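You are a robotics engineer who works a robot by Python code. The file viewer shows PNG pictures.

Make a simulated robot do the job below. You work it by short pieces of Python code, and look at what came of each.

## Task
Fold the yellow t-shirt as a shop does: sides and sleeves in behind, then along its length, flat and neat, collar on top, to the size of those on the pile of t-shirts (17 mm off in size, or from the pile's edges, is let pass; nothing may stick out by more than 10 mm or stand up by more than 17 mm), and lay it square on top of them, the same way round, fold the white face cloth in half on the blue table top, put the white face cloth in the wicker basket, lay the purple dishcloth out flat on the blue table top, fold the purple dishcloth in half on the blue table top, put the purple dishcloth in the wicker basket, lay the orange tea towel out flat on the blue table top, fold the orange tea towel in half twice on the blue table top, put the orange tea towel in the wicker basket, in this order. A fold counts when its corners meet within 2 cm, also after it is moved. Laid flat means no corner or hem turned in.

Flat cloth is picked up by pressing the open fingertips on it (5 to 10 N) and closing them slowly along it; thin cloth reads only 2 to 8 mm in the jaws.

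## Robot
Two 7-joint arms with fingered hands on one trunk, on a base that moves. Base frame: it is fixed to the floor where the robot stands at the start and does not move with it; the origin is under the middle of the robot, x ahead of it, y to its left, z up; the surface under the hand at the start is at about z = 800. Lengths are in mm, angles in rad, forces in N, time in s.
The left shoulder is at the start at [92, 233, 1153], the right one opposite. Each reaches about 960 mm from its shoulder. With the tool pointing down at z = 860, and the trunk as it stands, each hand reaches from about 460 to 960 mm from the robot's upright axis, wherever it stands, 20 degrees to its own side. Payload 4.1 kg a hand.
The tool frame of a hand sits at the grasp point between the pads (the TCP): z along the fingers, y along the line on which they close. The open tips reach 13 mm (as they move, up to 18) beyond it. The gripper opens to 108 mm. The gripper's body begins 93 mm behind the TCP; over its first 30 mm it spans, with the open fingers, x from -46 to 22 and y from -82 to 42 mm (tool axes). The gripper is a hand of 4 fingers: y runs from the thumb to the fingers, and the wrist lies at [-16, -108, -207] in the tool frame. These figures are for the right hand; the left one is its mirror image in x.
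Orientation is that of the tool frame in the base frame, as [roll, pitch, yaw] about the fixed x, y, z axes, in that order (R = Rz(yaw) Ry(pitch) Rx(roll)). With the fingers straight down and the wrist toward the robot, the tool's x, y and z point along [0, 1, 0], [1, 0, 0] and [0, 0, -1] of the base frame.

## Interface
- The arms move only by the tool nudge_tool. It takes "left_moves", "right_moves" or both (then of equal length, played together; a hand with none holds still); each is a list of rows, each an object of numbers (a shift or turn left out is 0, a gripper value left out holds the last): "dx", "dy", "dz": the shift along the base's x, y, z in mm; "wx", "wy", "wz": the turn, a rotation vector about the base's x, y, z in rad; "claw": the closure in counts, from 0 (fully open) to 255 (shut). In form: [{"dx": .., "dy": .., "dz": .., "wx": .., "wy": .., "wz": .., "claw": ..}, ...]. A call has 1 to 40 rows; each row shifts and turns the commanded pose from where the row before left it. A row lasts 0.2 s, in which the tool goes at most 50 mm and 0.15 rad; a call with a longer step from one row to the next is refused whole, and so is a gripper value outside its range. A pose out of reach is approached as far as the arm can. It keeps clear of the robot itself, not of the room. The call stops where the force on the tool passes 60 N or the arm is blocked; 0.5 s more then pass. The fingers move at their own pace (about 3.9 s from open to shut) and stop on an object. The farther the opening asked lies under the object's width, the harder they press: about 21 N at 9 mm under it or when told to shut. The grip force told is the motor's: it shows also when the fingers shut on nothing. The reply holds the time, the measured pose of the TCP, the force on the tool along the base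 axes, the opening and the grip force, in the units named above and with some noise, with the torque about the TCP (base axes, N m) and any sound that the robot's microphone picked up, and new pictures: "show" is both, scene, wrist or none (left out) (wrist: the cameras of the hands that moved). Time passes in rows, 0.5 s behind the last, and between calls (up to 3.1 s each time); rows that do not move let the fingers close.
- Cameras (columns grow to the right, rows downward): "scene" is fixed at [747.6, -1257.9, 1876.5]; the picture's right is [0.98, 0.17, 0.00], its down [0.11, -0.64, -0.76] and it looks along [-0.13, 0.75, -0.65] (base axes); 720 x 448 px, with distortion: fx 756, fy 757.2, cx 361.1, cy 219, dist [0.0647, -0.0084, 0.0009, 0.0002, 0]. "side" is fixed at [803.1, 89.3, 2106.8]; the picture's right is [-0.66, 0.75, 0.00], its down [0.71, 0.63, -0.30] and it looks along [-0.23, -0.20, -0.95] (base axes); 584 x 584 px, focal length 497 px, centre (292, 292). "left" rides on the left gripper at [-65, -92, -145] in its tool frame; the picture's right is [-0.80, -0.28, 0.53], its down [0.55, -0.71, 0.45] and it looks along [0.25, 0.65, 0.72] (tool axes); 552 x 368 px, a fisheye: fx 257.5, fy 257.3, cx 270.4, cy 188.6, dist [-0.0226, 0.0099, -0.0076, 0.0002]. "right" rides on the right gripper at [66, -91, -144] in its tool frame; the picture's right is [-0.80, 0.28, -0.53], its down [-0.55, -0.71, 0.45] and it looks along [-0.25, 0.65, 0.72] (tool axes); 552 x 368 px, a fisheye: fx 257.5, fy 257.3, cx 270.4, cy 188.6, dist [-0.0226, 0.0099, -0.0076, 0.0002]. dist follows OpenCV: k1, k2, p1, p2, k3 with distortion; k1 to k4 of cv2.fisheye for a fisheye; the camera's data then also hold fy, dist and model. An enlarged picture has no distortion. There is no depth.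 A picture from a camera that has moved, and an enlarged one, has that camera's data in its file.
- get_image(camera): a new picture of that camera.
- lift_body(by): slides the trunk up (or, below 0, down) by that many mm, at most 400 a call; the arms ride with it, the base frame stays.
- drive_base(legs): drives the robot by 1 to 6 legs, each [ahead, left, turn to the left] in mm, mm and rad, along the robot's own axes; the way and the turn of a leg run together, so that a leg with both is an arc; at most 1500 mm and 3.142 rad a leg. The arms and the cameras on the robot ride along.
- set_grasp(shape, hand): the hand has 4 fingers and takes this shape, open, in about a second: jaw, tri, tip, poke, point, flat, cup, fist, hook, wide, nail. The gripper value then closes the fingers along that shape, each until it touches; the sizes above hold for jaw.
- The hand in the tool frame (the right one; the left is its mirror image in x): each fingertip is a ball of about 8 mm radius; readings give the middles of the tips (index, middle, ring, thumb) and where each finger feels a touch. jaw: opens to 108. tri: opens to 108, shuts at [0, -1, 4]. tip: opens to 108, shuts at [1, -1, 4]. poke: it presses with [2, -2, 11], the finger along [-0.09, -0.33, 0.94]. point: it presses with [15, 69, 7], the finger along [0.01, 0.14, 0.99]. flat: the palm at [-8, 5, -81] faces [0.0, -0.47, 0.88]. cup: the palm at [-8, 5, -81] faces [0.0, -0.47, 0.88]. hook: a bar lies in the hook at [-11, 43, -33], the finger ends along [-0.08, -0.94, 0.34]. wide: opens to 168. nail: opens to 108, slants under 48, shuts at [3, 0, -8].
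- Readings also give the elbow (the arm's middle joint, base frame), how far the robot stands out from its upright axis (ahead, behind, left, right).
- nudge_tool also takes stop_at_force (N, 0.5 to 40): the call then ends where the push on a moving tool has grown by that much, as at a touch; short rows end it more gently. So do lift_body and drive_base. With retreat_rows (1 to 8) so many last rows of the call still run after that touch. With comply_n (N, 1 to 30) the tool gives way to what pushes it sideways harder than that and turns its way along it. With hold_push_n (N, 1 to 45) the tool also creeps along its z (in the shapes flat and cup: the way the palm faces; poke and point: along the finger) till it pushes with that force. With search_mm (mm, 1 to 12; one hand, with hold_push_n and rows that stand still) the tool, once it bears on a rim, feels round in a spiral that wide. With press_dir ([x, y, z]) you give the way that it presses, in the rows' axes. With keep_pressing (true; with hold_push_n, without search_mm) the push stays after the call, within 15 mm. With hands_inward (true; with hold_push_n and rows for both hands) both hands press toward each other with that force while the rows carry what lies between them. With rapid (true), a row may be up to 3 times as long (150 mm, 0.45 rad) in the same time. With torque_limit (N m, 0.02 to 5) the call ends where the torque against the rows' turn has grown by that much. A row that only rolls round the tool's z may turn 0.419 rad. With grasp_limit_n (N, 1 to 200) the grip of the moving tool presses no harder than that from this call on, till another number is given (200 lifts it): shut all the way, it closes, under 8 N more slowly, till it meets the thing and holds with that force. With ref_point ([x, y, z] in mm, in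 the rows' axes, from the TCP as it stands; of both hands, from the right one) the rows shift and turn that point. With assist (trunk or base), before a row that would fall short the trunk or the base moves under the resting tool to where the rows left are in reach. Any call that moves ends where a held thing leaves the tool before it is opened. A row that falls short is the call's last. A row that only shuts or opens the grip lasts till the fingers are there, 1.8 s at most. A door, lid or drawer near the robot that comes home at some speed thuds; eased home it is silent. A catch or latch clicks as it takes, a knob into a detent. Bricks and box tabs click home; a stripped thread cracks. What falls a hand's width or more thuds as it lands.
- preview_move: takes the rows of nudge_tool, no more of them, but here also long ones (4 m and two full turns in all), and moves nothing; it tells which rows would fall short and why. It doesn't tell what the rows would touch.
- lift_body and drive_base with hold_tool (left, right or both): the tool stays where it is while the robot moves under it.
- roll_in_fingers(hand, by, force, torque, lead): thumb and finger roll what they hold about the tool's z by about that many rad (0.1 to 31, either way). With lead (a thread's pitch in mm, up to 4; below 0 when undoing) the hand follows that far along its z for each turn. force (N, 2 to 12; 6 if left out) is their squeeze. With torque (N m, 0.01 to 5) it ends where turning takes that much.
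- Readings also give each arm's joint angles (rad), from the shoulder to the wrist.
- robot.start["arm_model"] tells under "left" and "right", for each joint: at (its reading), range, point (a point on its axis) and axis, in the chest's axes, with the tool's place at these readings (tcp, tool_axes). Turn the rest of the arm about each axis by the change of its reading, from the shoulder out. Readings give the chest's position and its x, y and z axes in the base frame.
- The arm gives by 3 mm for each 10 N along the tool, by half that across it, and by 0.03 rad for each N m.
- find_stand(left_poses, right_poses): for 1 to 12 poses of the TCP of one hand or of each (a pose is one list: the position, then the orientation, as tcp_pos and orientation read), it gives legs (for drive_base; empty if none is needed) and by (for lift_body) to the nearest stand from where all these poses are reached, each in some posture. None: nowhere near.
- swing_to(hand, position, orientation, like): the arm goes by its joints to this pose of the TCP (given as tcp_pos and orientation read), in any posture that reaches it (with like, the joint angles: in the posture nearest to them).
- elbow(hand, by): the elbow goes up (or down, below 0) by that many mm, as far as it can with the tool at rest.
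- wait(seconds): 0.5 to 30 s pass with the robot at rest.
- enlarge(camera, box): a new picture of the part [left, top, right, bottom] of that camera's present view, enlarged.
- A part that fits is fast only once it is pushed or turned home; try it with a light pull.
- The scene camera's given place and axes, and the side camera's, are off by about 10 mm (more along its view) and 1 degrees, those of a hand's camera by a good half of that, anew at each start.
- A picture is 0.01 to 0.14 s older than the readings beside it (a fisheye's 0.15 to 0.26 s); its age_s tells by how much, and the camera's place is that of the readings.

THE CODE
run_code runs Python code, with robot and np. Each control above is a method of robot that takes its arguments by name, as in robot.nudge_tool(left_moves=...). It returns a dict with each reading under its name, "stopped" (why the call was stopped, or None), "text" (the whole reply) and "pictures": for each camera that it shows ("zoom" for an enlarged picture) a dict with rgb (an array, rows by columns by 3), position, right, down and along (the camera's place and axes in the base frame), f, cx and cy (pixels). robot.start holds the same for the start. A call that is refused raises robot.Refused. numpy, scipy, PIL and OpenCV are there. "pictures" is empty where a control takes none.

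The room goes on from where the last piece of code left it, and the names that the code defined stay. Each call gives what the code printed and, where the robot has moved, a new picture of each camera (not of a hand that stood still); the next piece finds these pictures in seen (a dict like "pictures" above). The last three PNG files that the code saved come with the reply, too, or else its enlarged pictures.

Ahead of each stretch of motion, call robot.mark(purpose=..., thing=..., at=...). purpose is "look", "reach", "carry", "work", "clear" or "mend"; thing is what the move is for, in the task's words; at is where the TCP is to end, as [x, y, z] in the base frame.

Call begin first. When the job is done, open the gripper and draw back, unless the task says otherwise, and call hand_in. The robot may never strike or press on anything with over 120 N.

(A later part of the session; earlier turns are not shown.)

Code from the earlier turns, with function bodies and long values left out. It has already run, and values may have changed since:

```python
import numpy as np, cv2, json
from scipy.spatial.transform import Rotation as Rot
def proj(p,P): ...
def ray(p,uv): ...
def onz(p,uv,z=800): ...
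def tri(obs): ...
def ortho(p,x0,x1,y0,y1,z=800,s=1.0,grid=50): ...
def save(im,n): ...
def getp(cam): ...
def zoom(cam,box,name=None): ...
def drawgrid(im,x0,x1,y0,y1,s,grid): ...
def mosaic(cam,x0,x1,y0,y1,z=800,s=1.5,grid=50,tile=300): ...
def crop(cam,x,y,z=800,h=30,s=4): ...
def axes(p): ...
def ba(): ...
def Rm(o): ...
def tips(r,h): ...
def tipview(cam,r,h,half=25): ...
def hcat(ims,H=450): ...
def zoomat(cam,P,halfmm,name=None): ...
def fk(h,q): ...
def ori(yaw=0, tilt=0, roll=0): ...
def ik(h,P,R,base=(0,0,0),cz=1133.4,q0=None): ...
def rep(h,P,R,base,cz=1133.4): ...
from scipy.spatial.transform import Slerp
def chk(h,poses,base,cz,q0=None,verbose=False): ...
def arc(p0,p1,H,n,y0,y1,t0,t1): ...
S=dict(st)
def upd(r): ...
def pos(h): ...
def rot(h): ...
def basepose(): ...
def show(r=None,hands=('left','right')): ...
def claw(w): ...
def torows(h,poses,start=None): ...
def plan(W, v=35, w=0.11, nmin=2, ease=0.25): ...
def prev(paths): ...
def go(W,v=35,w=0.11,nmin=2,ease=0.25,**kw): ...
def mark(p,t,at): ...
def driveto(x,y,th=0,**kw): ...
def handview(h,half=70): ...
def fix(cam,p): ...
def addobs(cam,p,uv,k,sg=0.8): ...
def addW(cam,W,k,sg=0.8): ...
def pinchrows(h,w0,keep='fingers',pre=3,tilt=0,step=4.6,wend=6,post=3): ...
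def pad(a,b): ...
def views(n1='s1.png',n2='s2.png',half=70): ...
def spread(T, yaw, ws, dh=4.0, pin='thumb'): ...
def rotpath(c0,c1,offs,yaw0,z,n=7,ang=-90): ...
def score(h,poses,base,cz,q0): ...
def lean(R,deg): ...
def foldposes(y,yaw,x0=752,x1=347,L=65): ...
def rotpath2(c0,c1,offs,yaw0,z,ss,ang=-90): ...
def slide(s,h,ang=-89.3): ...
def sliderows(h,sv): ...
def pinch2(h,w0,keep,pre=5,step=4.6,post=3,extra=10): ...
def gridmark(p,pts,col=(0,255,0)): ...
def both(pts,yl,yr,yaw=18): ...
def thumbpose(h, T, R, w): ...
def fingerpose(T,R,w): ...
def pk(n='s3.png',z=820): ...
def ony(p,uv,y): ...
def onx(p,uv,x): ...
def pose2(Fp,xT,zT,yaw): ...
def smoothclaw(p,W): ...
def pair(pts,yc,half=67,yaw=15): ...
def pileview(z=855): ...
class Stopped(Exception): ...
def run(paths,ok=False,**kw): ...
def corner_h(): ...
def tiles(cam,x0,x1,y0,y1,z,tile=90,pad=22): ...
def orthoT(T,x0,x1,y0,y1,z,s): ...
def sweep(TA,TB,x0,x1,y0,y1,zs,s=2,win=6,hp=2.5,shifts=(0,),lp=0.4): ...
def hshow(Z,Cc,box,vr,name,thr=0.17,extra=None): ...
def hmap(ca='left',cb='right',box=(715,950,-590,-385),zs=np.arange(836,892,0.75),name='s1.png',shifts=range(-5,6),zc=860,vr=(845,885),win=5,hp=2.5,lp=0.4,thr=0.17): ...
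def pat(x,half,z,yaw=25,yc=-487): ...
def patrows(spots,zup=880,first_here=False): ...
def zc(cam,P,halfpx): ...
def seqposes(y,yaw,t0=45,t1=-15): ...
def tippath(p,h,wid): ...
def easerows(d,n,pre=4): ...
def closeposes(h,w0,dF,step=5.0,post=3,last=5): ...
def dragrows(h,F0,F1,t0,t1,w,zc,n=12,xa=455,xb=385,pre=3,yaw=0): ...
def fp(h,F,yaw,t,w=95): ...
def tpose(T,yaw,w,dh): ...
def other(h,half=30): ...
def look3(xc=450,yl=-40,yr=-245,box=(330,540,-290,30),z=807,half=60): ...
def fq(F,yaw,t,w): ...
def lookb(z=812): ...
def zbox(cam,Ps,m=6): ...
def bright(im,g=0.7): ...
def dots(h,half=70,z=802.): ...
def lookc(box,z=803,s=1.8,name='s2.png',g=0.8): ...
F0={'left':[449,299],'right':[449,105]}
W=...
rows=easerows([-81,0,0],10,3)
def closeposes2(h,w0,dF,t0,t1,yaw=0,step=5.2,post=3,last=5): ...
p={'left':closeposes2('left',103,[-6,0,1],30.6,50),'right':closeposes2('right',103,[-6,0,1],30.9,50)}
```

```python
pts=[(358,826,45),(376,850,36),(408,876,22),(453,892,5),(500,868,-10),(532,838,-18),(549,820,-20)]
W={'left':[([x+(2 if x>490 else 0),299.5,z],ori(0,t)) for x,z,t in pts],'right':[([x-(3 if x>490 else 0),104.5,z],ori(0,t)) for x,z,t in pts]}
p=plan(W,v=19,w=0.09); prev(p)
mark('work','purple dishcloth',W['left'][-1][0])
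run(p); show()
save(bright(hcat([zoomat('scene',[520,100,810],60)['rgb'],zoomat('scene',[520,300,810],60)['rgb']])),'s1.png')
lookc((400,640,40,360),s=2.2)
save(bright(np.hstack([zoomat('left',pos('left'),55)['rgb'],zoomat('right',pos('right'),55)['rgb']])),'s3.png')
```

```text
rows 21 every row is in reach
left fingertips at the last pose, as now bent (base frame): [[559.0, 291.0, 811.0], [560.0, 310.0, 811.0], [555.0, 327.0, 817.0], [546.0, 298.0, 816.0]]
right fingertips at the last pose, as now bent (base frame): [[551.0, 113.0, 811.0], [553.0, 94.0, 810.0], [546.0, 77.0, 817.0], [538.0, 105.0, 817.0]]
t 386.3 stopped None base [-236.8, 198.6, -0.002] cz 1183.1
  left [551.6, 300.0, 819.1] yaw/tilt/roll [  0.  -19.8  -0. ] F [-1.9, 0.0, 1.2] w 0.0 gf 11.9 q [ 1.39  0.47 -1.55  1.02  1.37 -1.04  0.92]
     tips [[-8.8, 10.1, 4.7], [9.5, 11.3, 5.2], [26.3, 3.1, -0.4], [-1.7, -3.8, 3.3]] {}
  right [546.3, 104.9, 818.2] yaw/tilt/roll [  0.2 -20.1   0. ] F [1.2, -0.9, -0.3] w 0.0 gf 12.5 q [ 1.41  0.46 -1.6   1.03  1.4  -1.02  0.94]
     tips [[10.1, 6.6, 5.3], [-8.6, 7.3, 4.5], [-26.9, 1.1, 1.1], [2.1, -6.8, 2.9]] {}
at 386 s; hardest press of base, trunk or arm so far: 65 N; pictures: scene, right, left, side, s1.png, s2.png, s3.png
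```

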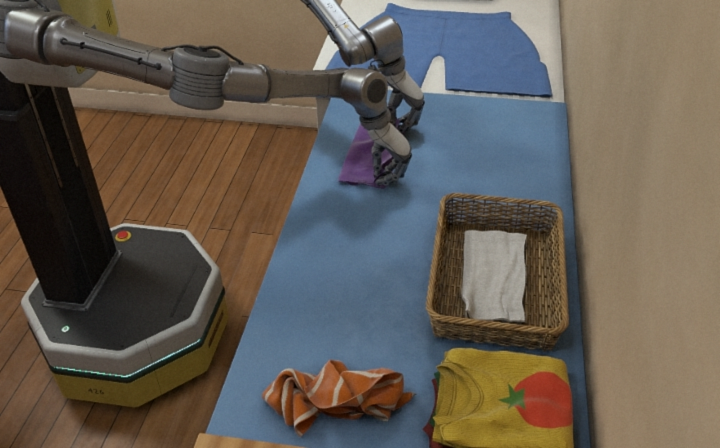

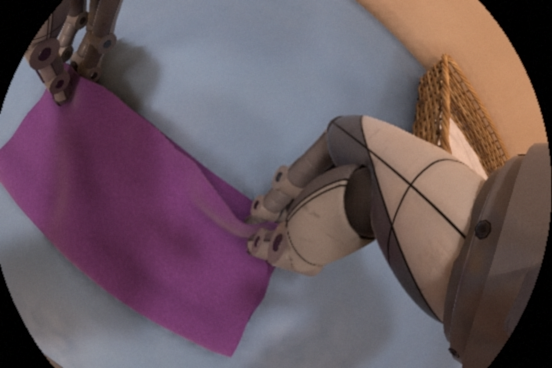

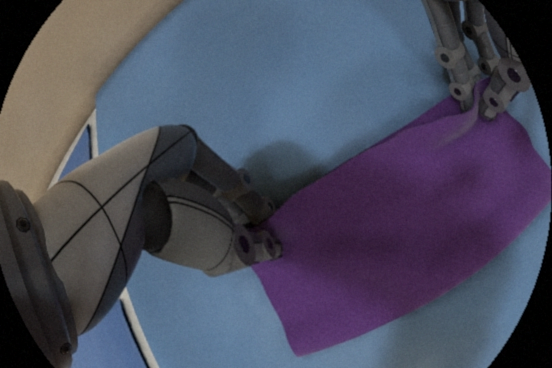

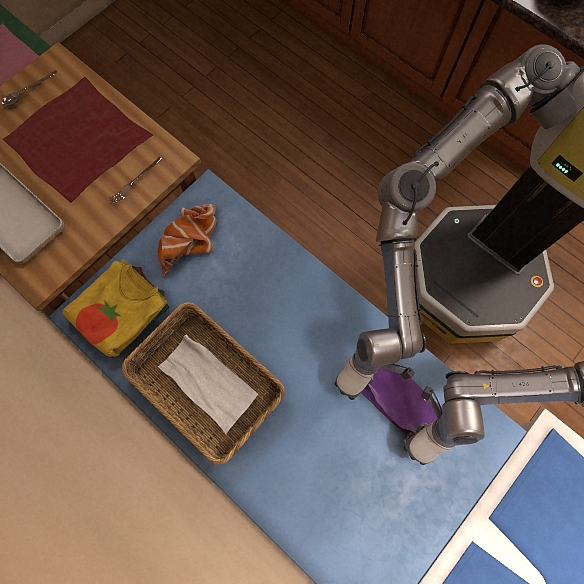

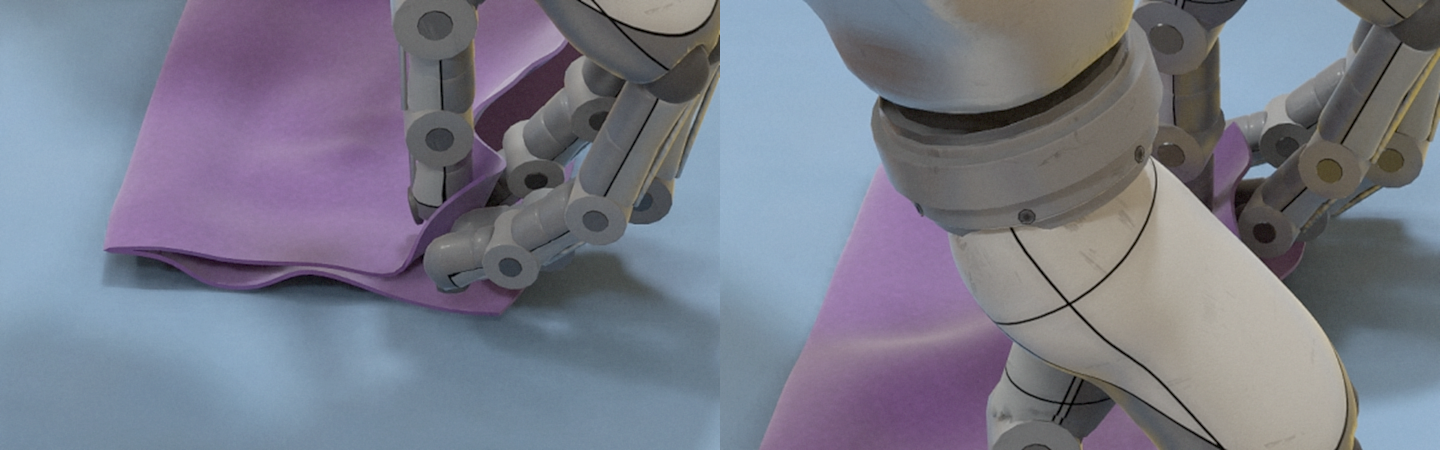

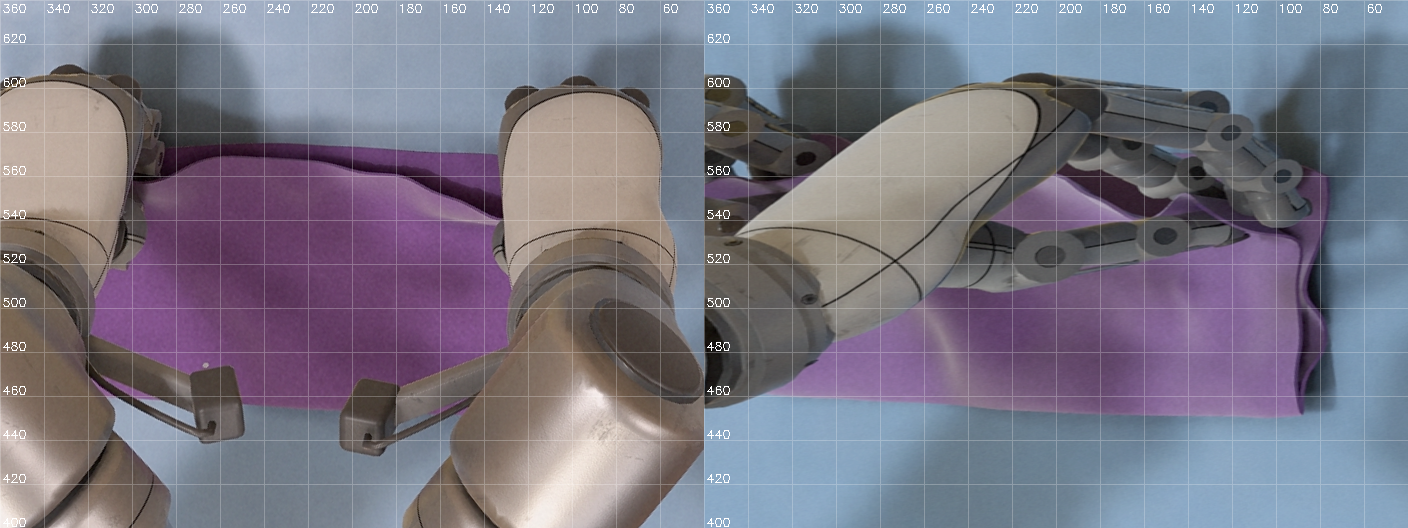

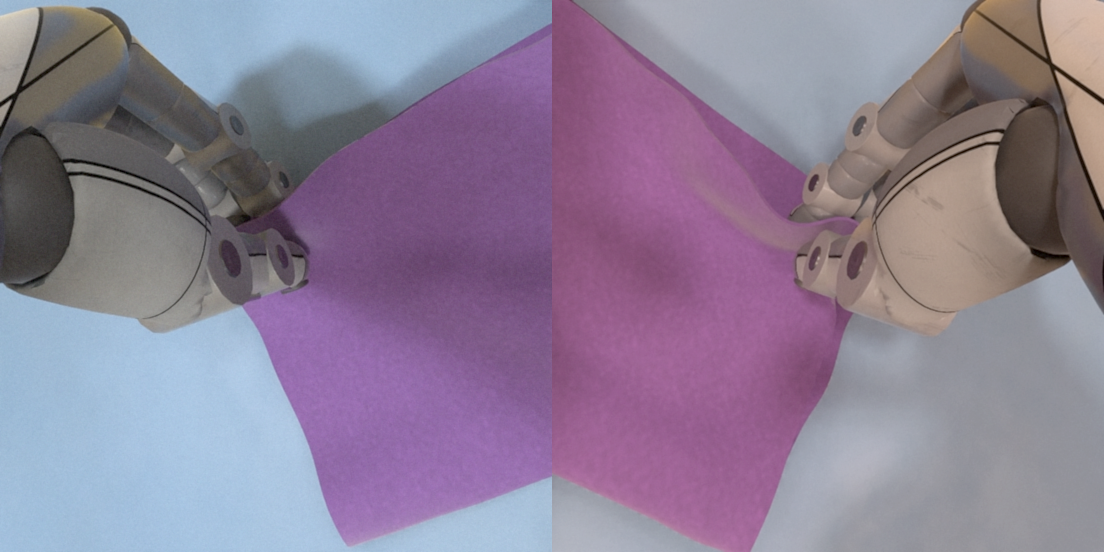

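```python
def release_fold(tgts,w1=104,top=26):
    p={}
    for h in tgts:
        T=tips(S,h)[3].copy(); out=[]; T[0]=pos(h)[0]-8
        ws=[8,14,20,26,32,38]; ts=[-17,-13,-10,-8,-6,-5]; dz=[4,6,7,9,12,18]
        for w,t,d in zip(ws,ts,dz): out.append(thumbpose(h,T+[0,0,d],ori(0,t),w))
        P,R,_=out[-1]; tg=tgts[h]
        for a,z in ((0.04,14),(0.18,top-3),(0.4,top),(0.63,top-3),(0.82,top-10),(0.95,None),(1,None)):
            Q=P+(tg[0]-P)*a; Q[2]=P[2]+z if z is not None else tg[0][2]+(4 if a<1 else 0)
            out.append((Q,Slerp([0,1],Rot.from_matrix([R,tg[1]]))(a).as_matrix(),claw(w1)))
        p[h]=out
    return p
p=release_fold({'left':fp('left',[484,299,844],0,0,104),'right':fp('right',[477,106,844],0,0,104)})
print(tippath(p,'right',0))
mark('clear','purple dishcloth',p['left'][-1][0])
run(p); show()
save(bright(hcat([zoomat('scene',[520,110,810],60)['rgb'],zoomat('scene',[520,300,810],60)['rgb']])),'s1.png')
lookc((400,640,40,360),s=2.2,z=806)
save(bright(np.hstack([zoomat('left',[540,300,805],70)['rgb'],zoomat('right',[540,300,805],70)['rgb']])),'s3.png')
```

```text
[[561. 814. 539. 823.]
 [567. 816. 539. 825.]
 [574. 818. 539. 826.]
 [580. 820. 539. 828.]
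 [586. 824. 538. 831.]
 [592. 830. 538. 837.]
 [619. 841. 499. 853.]
 [598. 851. 479. 862.]
 [566. 855. 446. 864.]
 [532. 854. 412. 859.]
 [504. 848. 384. 851.]
 [484. 848. 364. 850.]
 [477. 844. 357. 846.]]
t 390.0 stopped None base [-236.8, 198.6, -0.002] cz 1180.8
  left [423.7, 299.5, 848.0] yaw/tilt/roll [ 0.1 -0.3  0. ] F [-0.5, 0.1, 0.9] w 104.0 gf 0.0 q [ 1.31  0.83 -1.66  1.93  0.62 -1.16  1.72]
     tips [[-8.9, 60.4, 4.4], [8.7, 60.2, 4.4], [27.5, 59.9, -0.3], [6.8, -59.8, 1.7]] {}
  right [416.6, 106.2, 848.3] yaw/tilt/roll [-0.1 -0.3  0.1] F [1.3, -1.1, -0.5] w 105.1 gf 0.1 q [ 1.37  0.8  -1.72  1.94  0.63 -1.14  1.78]
     tips [[9.0, 57.7, 4.9], [-9.9, 59.6, 3.3], [-28.2, 61.6, 0.1], [-6.6, -59.0, 3.0]] {}
at 390 s; hardest press of base, trunk or arm so far: 65 N; pictures: scene, right, left, side, s1.png, s2.png, s3.png
```

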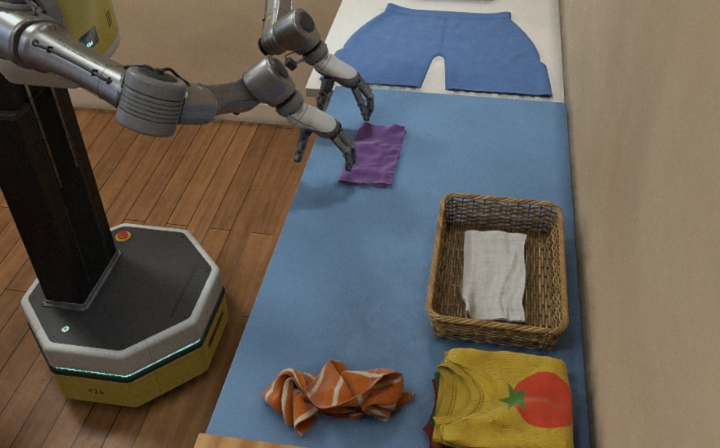

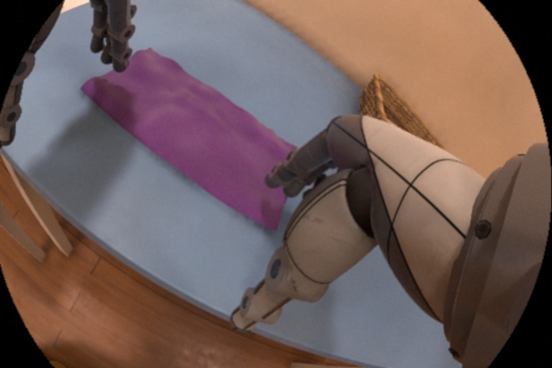

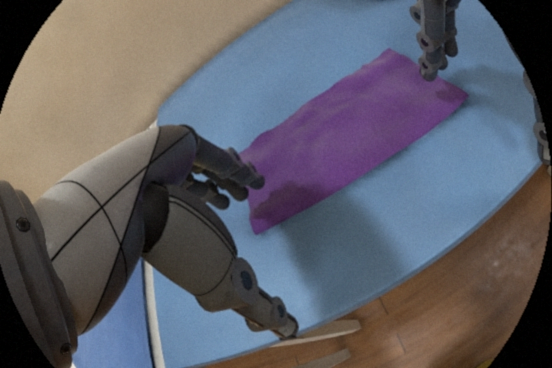

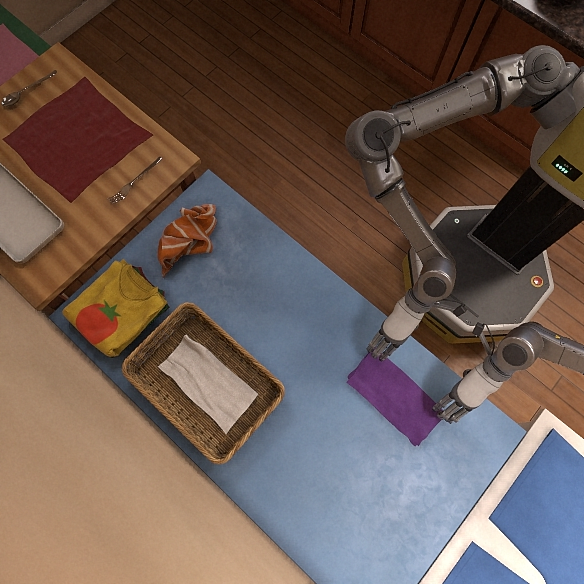

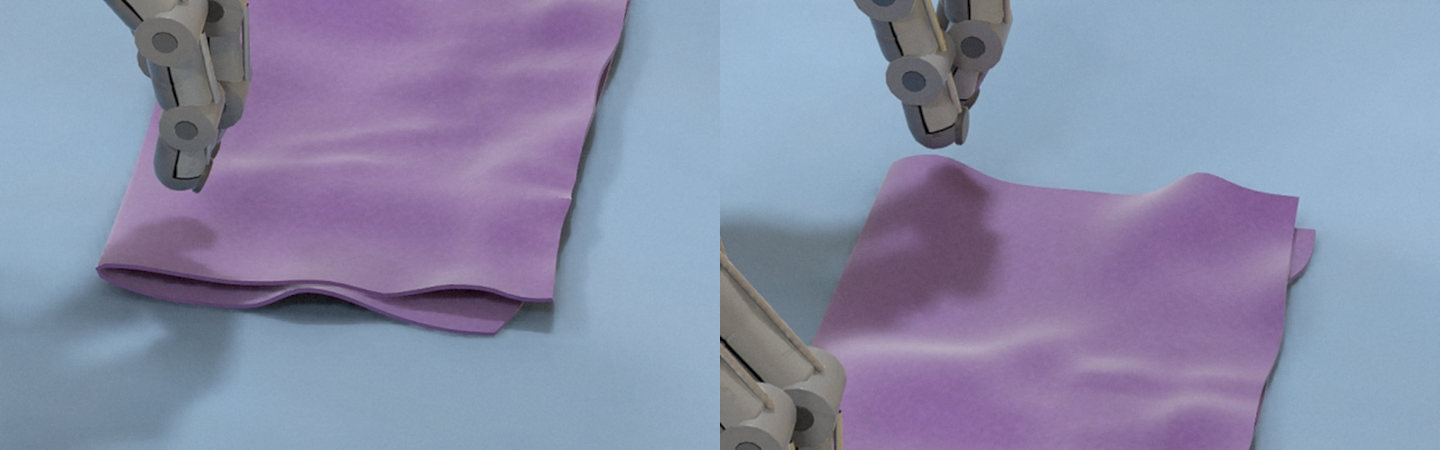

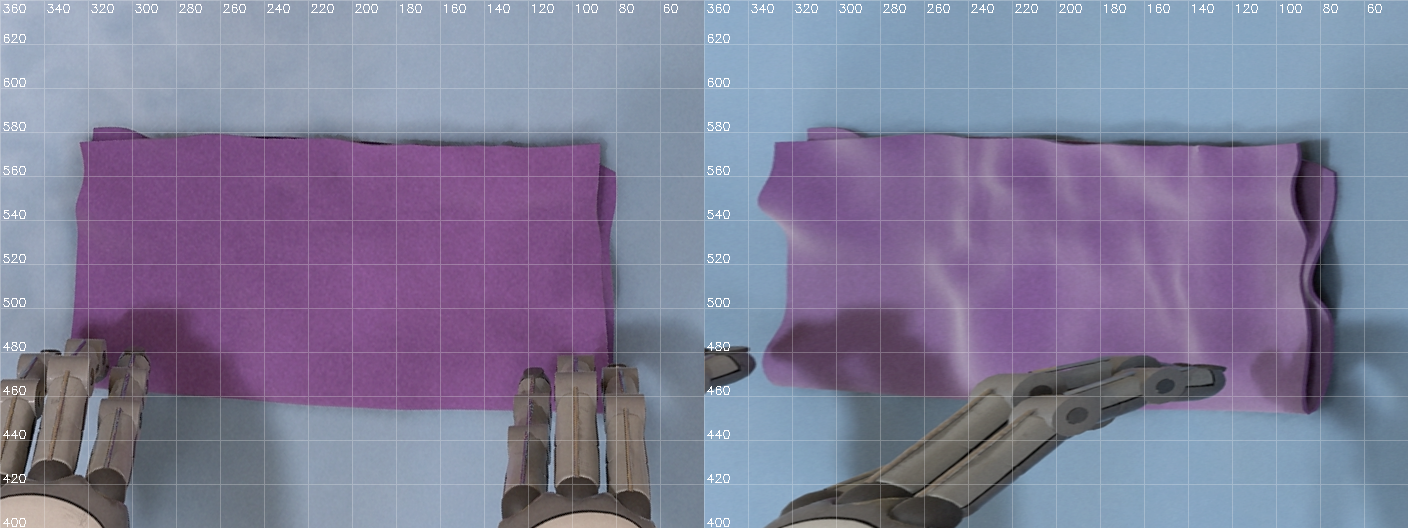

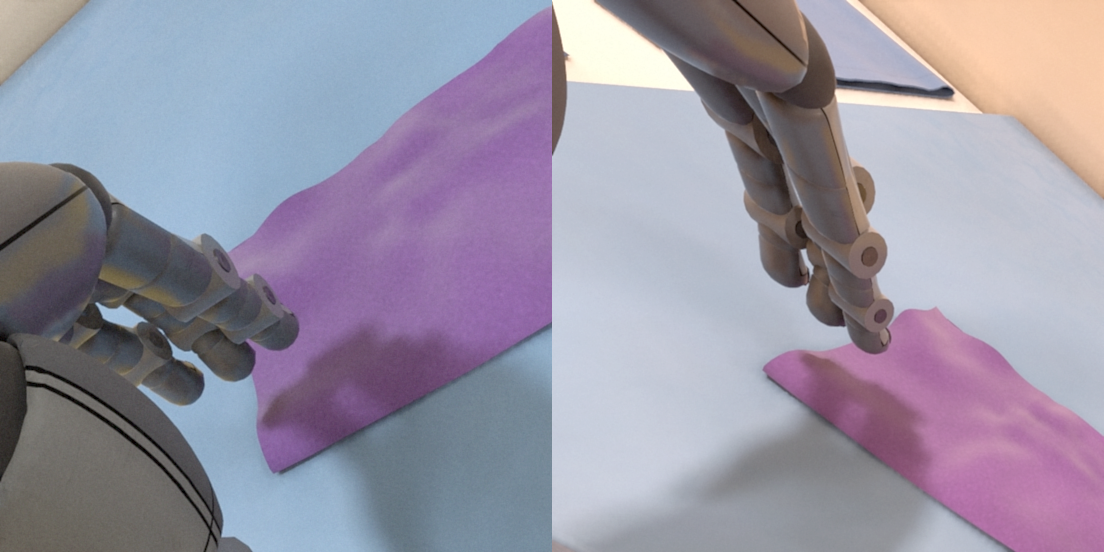

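```python
F0={'left':[489,302],'right':[480,106]}
W={h:[fp(h,[F0[h][0],F0[h][1],826],0,-3,104),fp(h,[F0[h][0],F0[h][1],812.5],0,-3,104)] for h in F0}
mark('reach','purple dishcloth',W['left'][-1][0])
go(W,v=12); print(np.round(tips(S,'left')),np.round(tips(S,'right')))
L=easerows([-120,-2,0],13,3); Rr=easerows([-111,-2,0],13,3)
mark('work','purple dishcloth',pos('left')+[-120,0,0])
upd(robot.nudge_tool(left_moves=L,right_moves=Rr,hold_push_n=6,press_dir=[0,0,-1])); show()
print(np.round(tips(S,'left')),np.round(tips(S,'right')))
save(bright(hcat([zoomat('scene',[390,100,805],60)['rgb'],zoomat('scene',[390,300,805],60)['rgb']])),'s1.png')
lookc((290,530,40,360),s=2.2,z=806)
```

```text
[[490. 293. 811.]
 [489. 311. 811.]
 [489. 330. 816.]
 [370. 309. 820.]] [[478. 115. 812.]
 [479.  96. 813.]
 [482.  78. 817.]
 [361.  99. 819.]]
t 394.9 stopped None base [-236.8, 198.6, -0.002] cz 1180.9
  left [311.2, 299.3, 816.4] yaw/tilt/roll [ 0.2 -1.9 -0. ] F [1.9, -0.2, 6.1] w 103.4 gf 0.0 q [ 1.17  0.86 -1.67  2.21  0.45 -1.36  1.86]
     tips [[-8.9, 60.4, 4.4], [8.9, 58.6, 4.0], [27.5, 59.9, -0.3], [6.8, -59.8, 1.7]] {}
  right [310.6, 104.0, 816.3] yaw/tilt/roll [-0.1 -1.6 -0.3] F [1.4, -1.8, 7.0] w 103.4 gf 0.1 q [ 1.23  0.83 -1.74  2.2   0.46 -1.35  1.92]
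     tips [[9.7, 59.4, 4.3], [-9.9, 59.6, 3.3], [-28.2, 61.6, 0.1], [-6.6, -59.0, 3.0]] {}
[[371. 291. 810.]
 [370. 308. 810.]
 [371. 327. 815.]
 [251. 306. 817.]] [[370. 114. 810.]
 [370.  94. 811.]
 [372.  76. 815.]
 [252.  97. 815.]]
at 395 s; hardest press of base, trunk or arm so far: 65 N; pictures: scene, right, left, side, s1.png, s2.png
```

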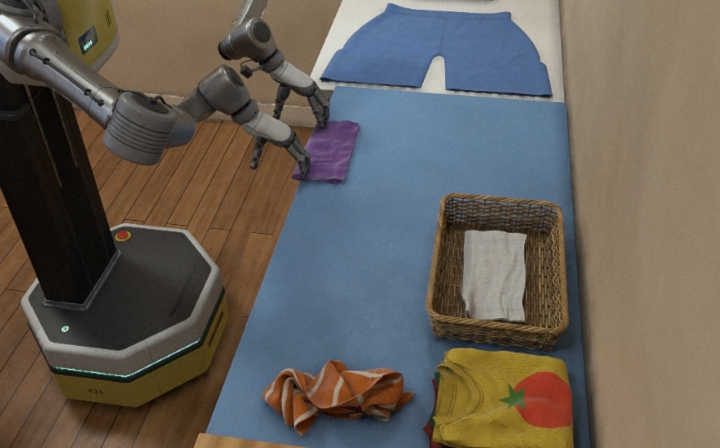

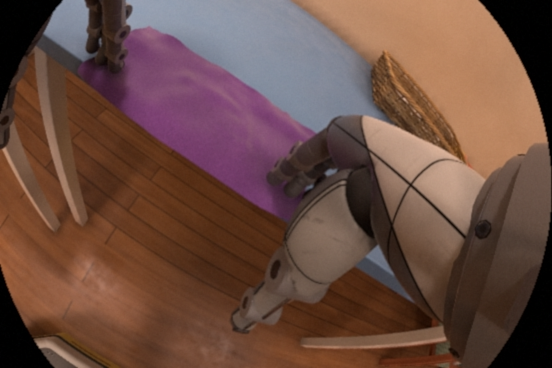

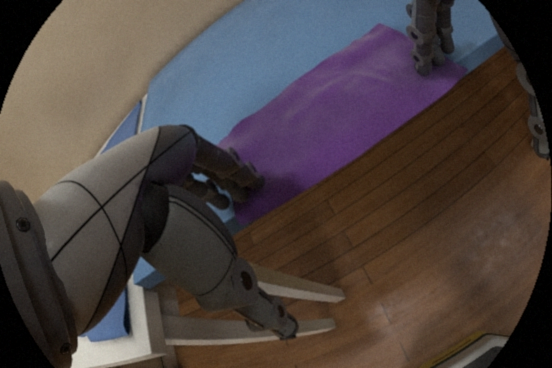

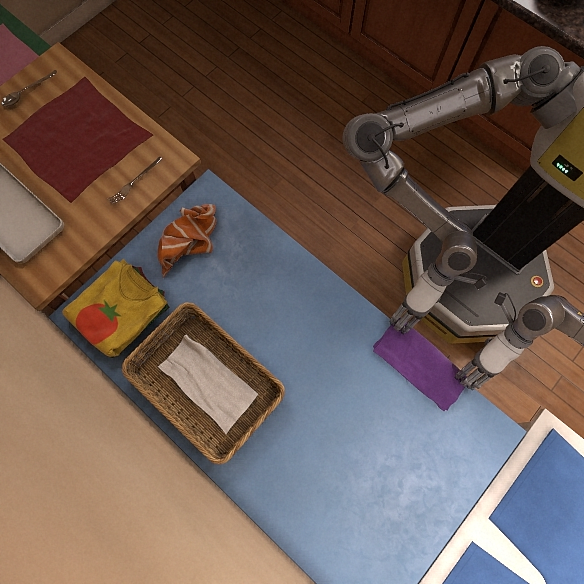

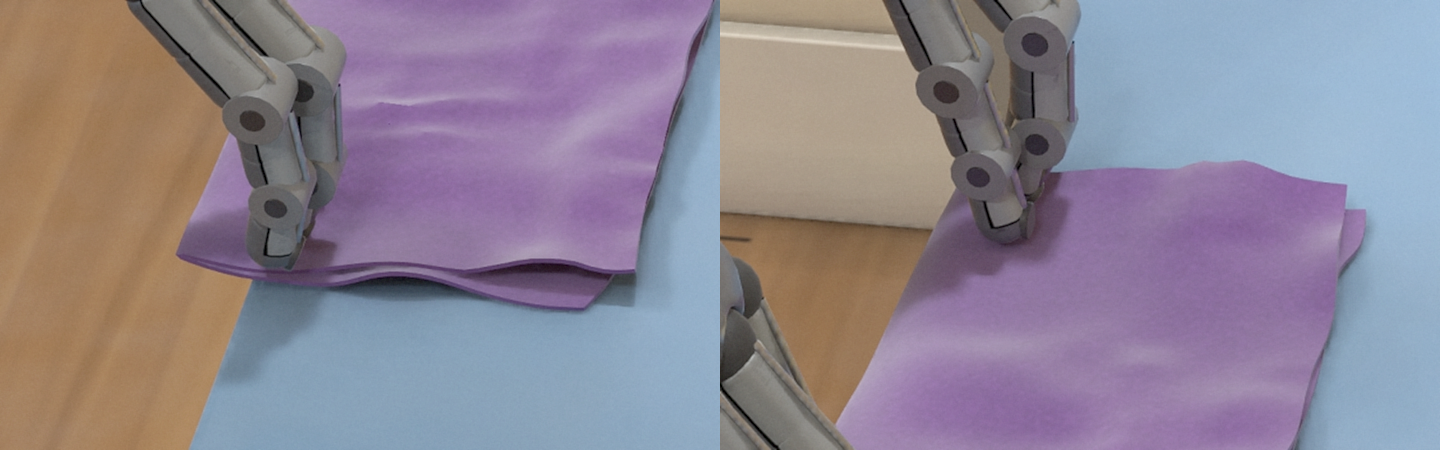

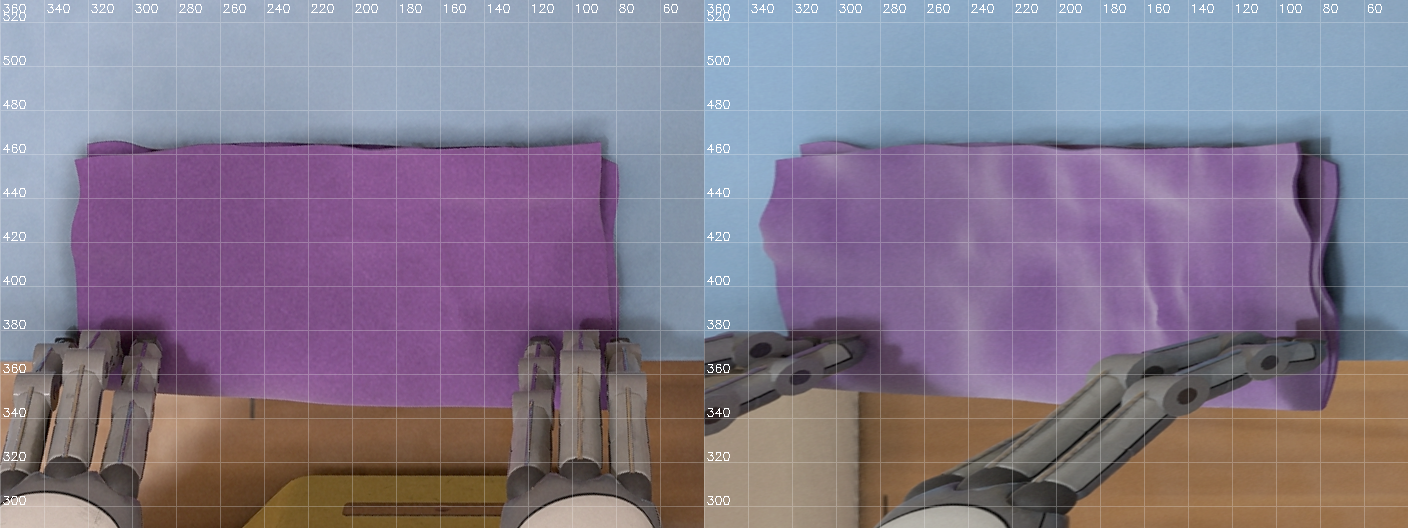

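```python
def closeposes3(h,w0,fw,xend,t0,t1,zc,yaw=0,step=5.0,post=3):
    F0=pos(h)+rot(h)@[0,w0/2+8,4]; ws=list(np.arange(w0-step,3,-step))+[0]; n=len(ws); out=[]
    for i,w in enumerate(ws):
        R=ori(yaw,t0+(t1-t0)*min(1,(i+1)/9))
        x=np.interp(i,[0,1,8,11,n-3,n-1],[F0[0],F0[0],F0[0]+fw,F0[0]+fw,xend+3,xend]); z=np.interp(i,[0,1,8,10,n-4,n-1],[zc+3,zc+4.5,zc+4.5,zc,zc,zc+1.5])
        P,_,c=fingerpose([x,F0[1],z],R,max(w,2)); out.append((P,R,claw(w)))
    return out+[out[-1]]*post
p={'left':closeposes3('left',103,7,361,-2,48,810.3),'right':closeposes3('right',103,0,361,-2,48,810.3)}
print(max(np.linalg.norm([r['dx'],r['dy'],r['dz']]) for r in torows('left',p['left'])))
mark('reach','purple dishcloth',p['left'][-1][0])
run(p); show()
print(np.round(tips(S,'left')),np.round(tips(S,'right')))
save(bright(hcat([zoomat('scene',[390,100,805],55)['rgb'],zoomat('scene',[390,300,805],55)['rgb']])),'s1.png')
lookc((290,530,40,360),s=2.2,z=806)
save(bright(np.hstack([zoomat('left',pos('left'),45)['rgb'],zoomat('right',pos('right'),45)['rgb']])),'s3.png')
```

```text
6.192147636240596
t 400.0 stopped None base [-236.8, 198.6, -0.002] cz 1181.7
  left [349.1, 299.3, 806.8] yaw/tilt/roll [-0.1 47.2 -0.1] F [-1.1, 2.9, 3.9] w 0.0 gf 12.6 q [ 0.93  0.71 -1.88  1.89 -0.65 -1.64  2.15]
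     tips [[-8.6, 1.6, 4.2], [8.3, 7.1, 5.5], [27.0, 0.2, 1.5], [-0.8, -13.5, 3.9]] {}
  right [349.9, 104.3, 807.5] yaw/tilt/roll [ 0.1 47.2 -0. ] F [0.6, 0.7, 4.2] w 0.0 gf 11.8 q [ 1.    0.67 -1.95  1.89 -0.6  -1.68  2.2 ]
     tips [[10.6, 6.2, 4.8], [-10.7, 8.2, 5.9], [-26.1, 1.7, 2.1], [1.7, -9.9, 4.4]] {}
[[353. 291. 805.]
 [358. 308. 808.]
 [350. 326. 806.]
 [343. 299. 794.]] [[358. 115. 809.]
 [360.  94. 810.]
 [353.  78. 807.]
 [346. 106. 797.]]
at 400 s; hardest press of base, trunk or arm so far: 65 N; pictures: scene, right, left, side, s1.png, s2.png, s3.png
```

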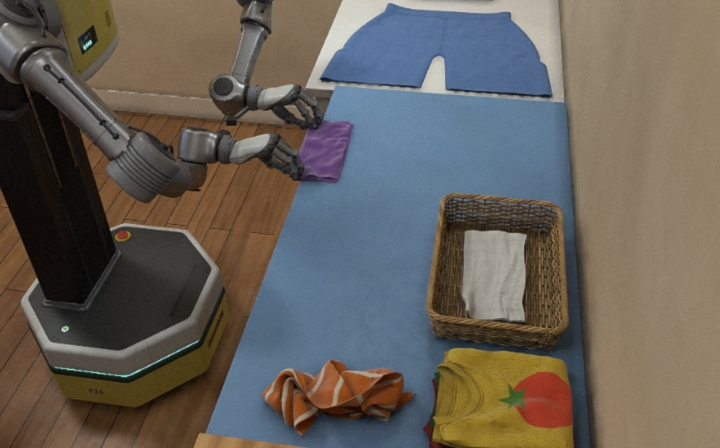

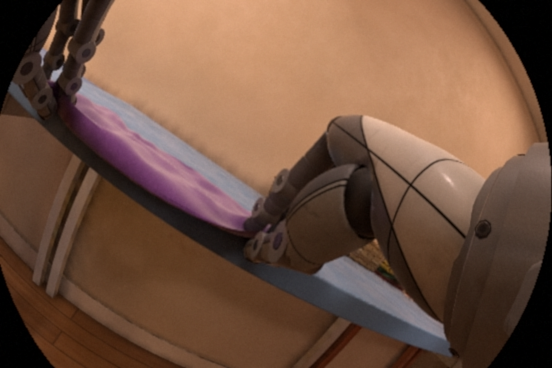

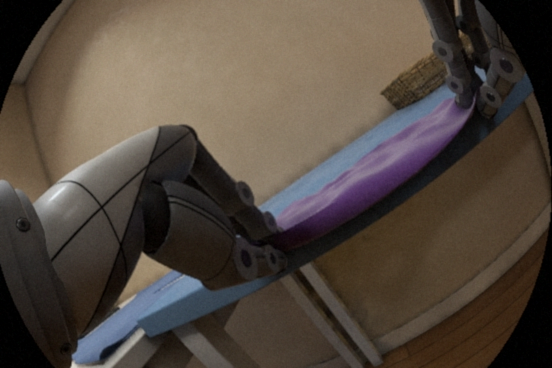

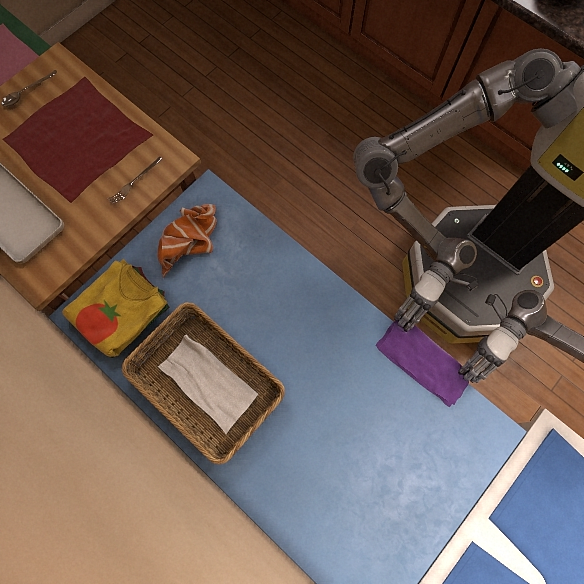

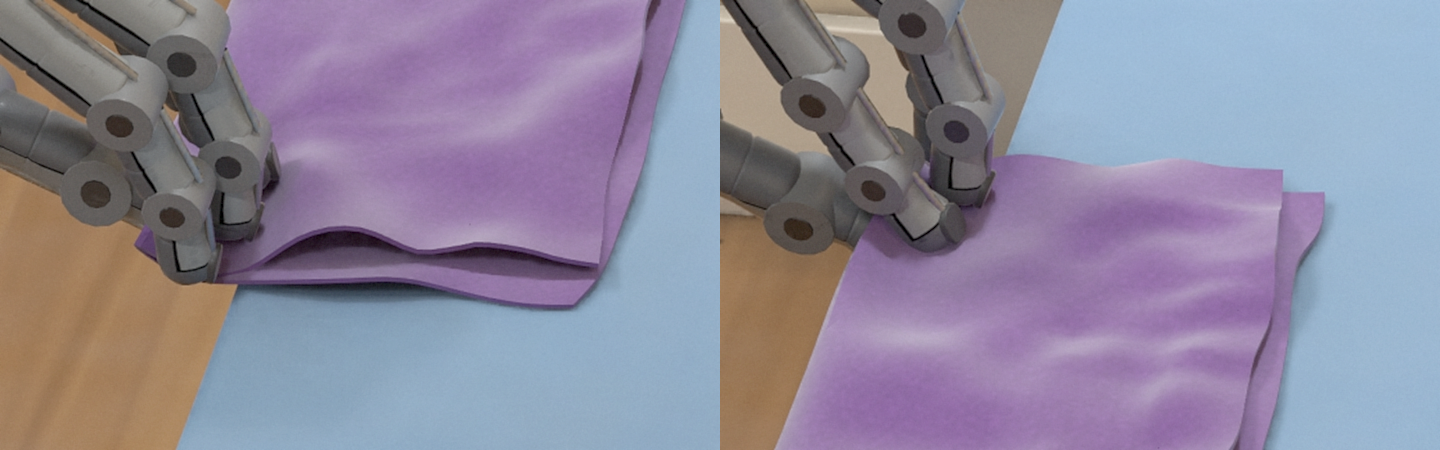

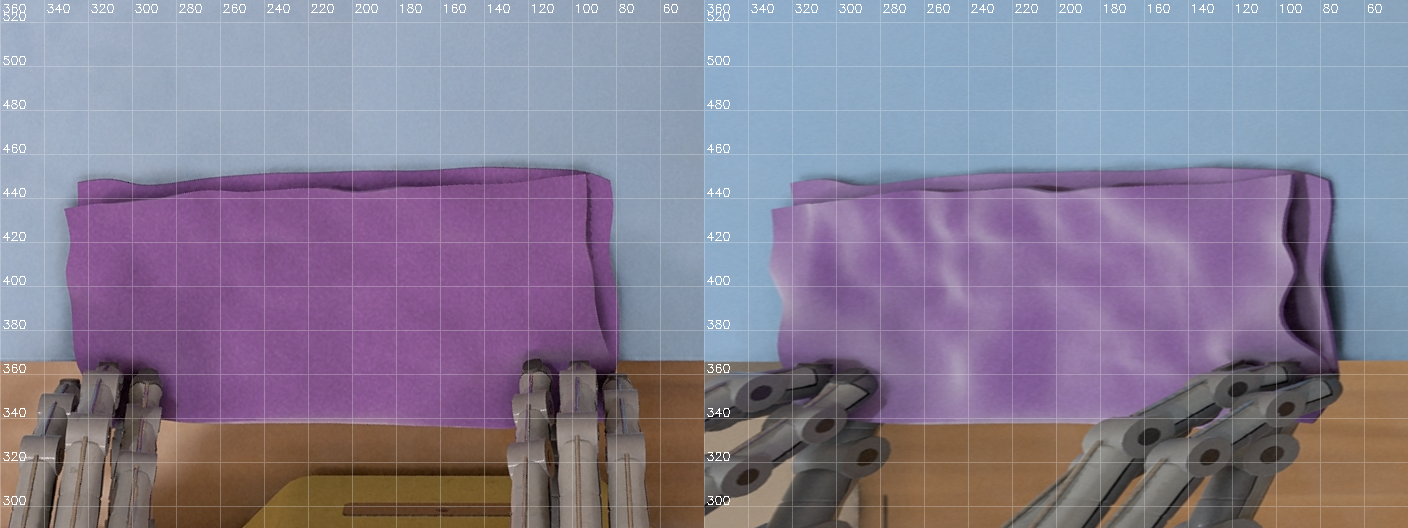

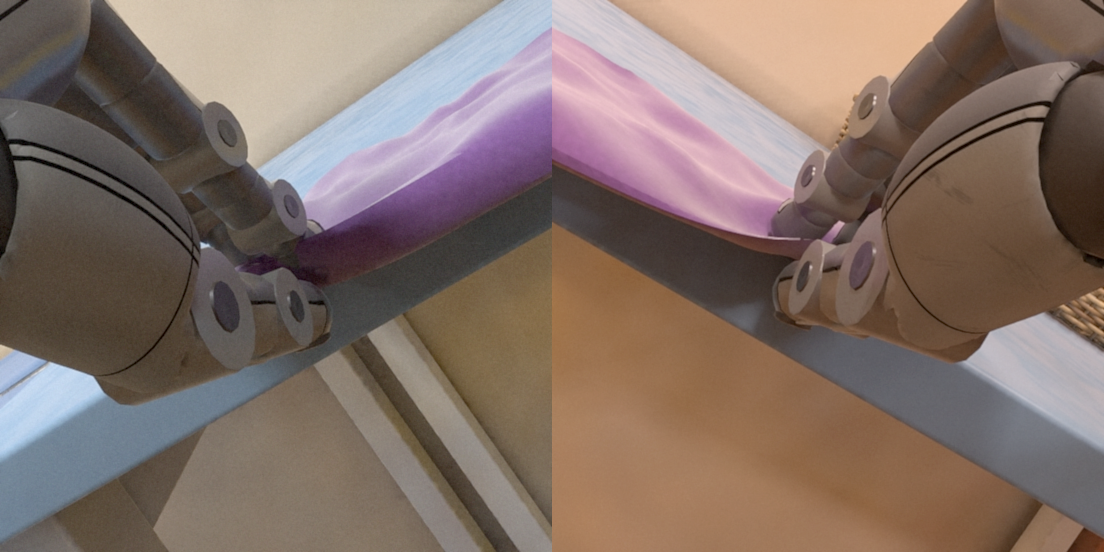

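```python
a=zoomat('side',[850,-62,812],38)['rgb']; b=zoomat('scene',[850,-70,812],45)['rgb']; c=zoomat('scene',[840,-290,812],45)['rgb']
save(bright(a,0.7),'s1.png'); save(bright(hcat([b,c]),0.7),'s2.png')
```

```text
at 400 s; hardest press of base, trunk or arm so far: 65 N; pictures: s1.png, s2.png
```

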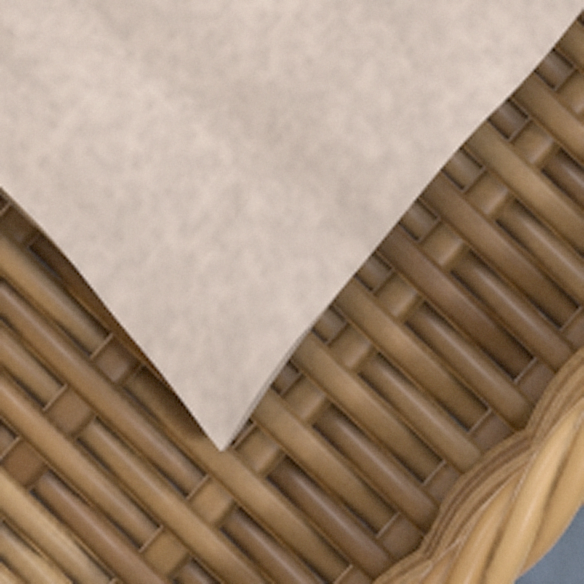

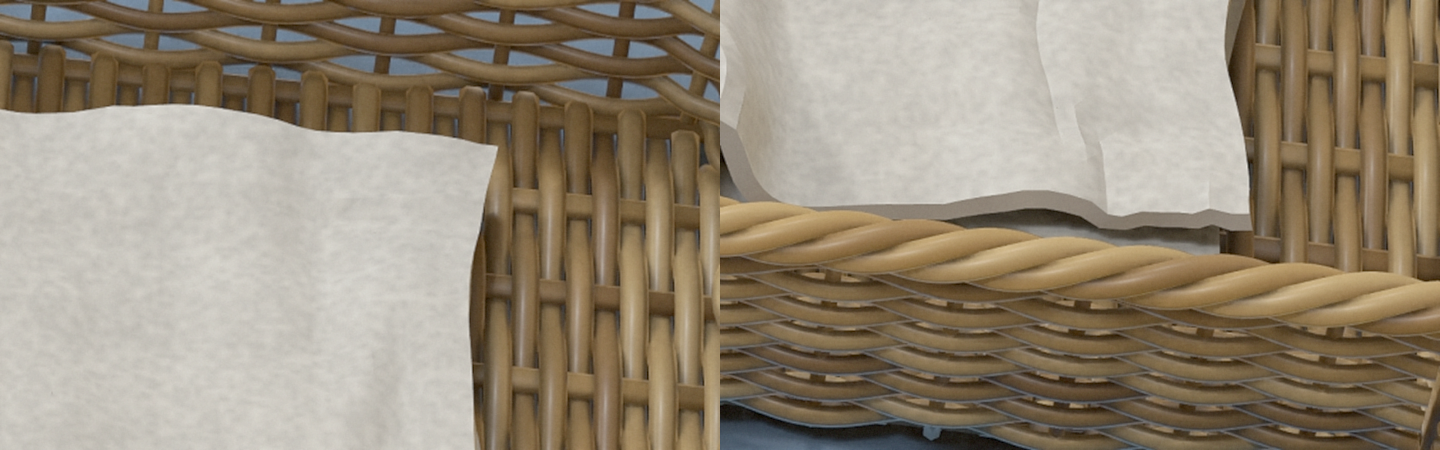

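```python
yl,yr=pos('left')[1],pos('right')[1]
pts=[(356,838,44),(388,900,32),(460,975,14),(540,1015,0)]
mark('carry','purple dishcloth',[830,-80,835])
go({'left':[([x,yl,z],ori(0,t)) for x,z,t in pts],'right':[([x,yr,z],ori(0,t)) for x,z,t in pts]},v=28,w=0.1)
driveto(-135,15,0); show()
a=zoomat('left',[850,-58,812],40)['rgb']; b=zoomat('right',[850,-58,812],40)['rgb']
save(bright(np.hstack([a,b]),0.75),'s1.png')
Pr=pos('right'); Pl=pos('left')
save(bright(hcat([zoomat('scene',Pr-[0,20,70],70)['rgb'],zoomat('scene',Pl-[0,-20,70],70)['rgb']])),'s2.png')
save(bright(np.hstack([zoomat('left',(Pl+Pr)/2-[0,0,80],120)['rgb'],zoomat('right',(Pl+Pr)/2-[0,0,80],120)['rgb']])),'s3.png')
```

```text
t 405.9 stopped None base [-138.4, 17.4, -0.002] cz 1182.2
  left [643.4, 116.8, 1013.0] yaw/tilt/roll [ 0.  -0.2  0.2] F [-2.0, -0.5, 0.3] w 0.0 gf 11.7 q [ 1.56  0.79 -1.49  1.6   1.06 -1.14  1.31]
     tips [[-8.5, 2.8, 5.8], [9.4, 5.4, 3.9], [27.0, 0.2, 1.5], [0.4, -12.5, 4.0]] {}
  right [643.5, -78.5, 1012.0] yaw/tilt/roll [ 0.2 -0.5  0.1] F [0.8, 1.6, -0.1] w 0.0 gf 12.1 q [ 1.61  0.77 -1.56  1.59  1.09 -1.1   1.34]
     tips [[9.3, 6.1, 4.7], [-10.1, 6.5, 4.9], [-27.6, -1.5, -0.3], [1.0, -9.0, 4.8]] {}
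at 407 s; hardest press of base, trunk or arm so far: 65 N; pictures: scene, right, left, side, s1.png, s2.png, s3.png
```

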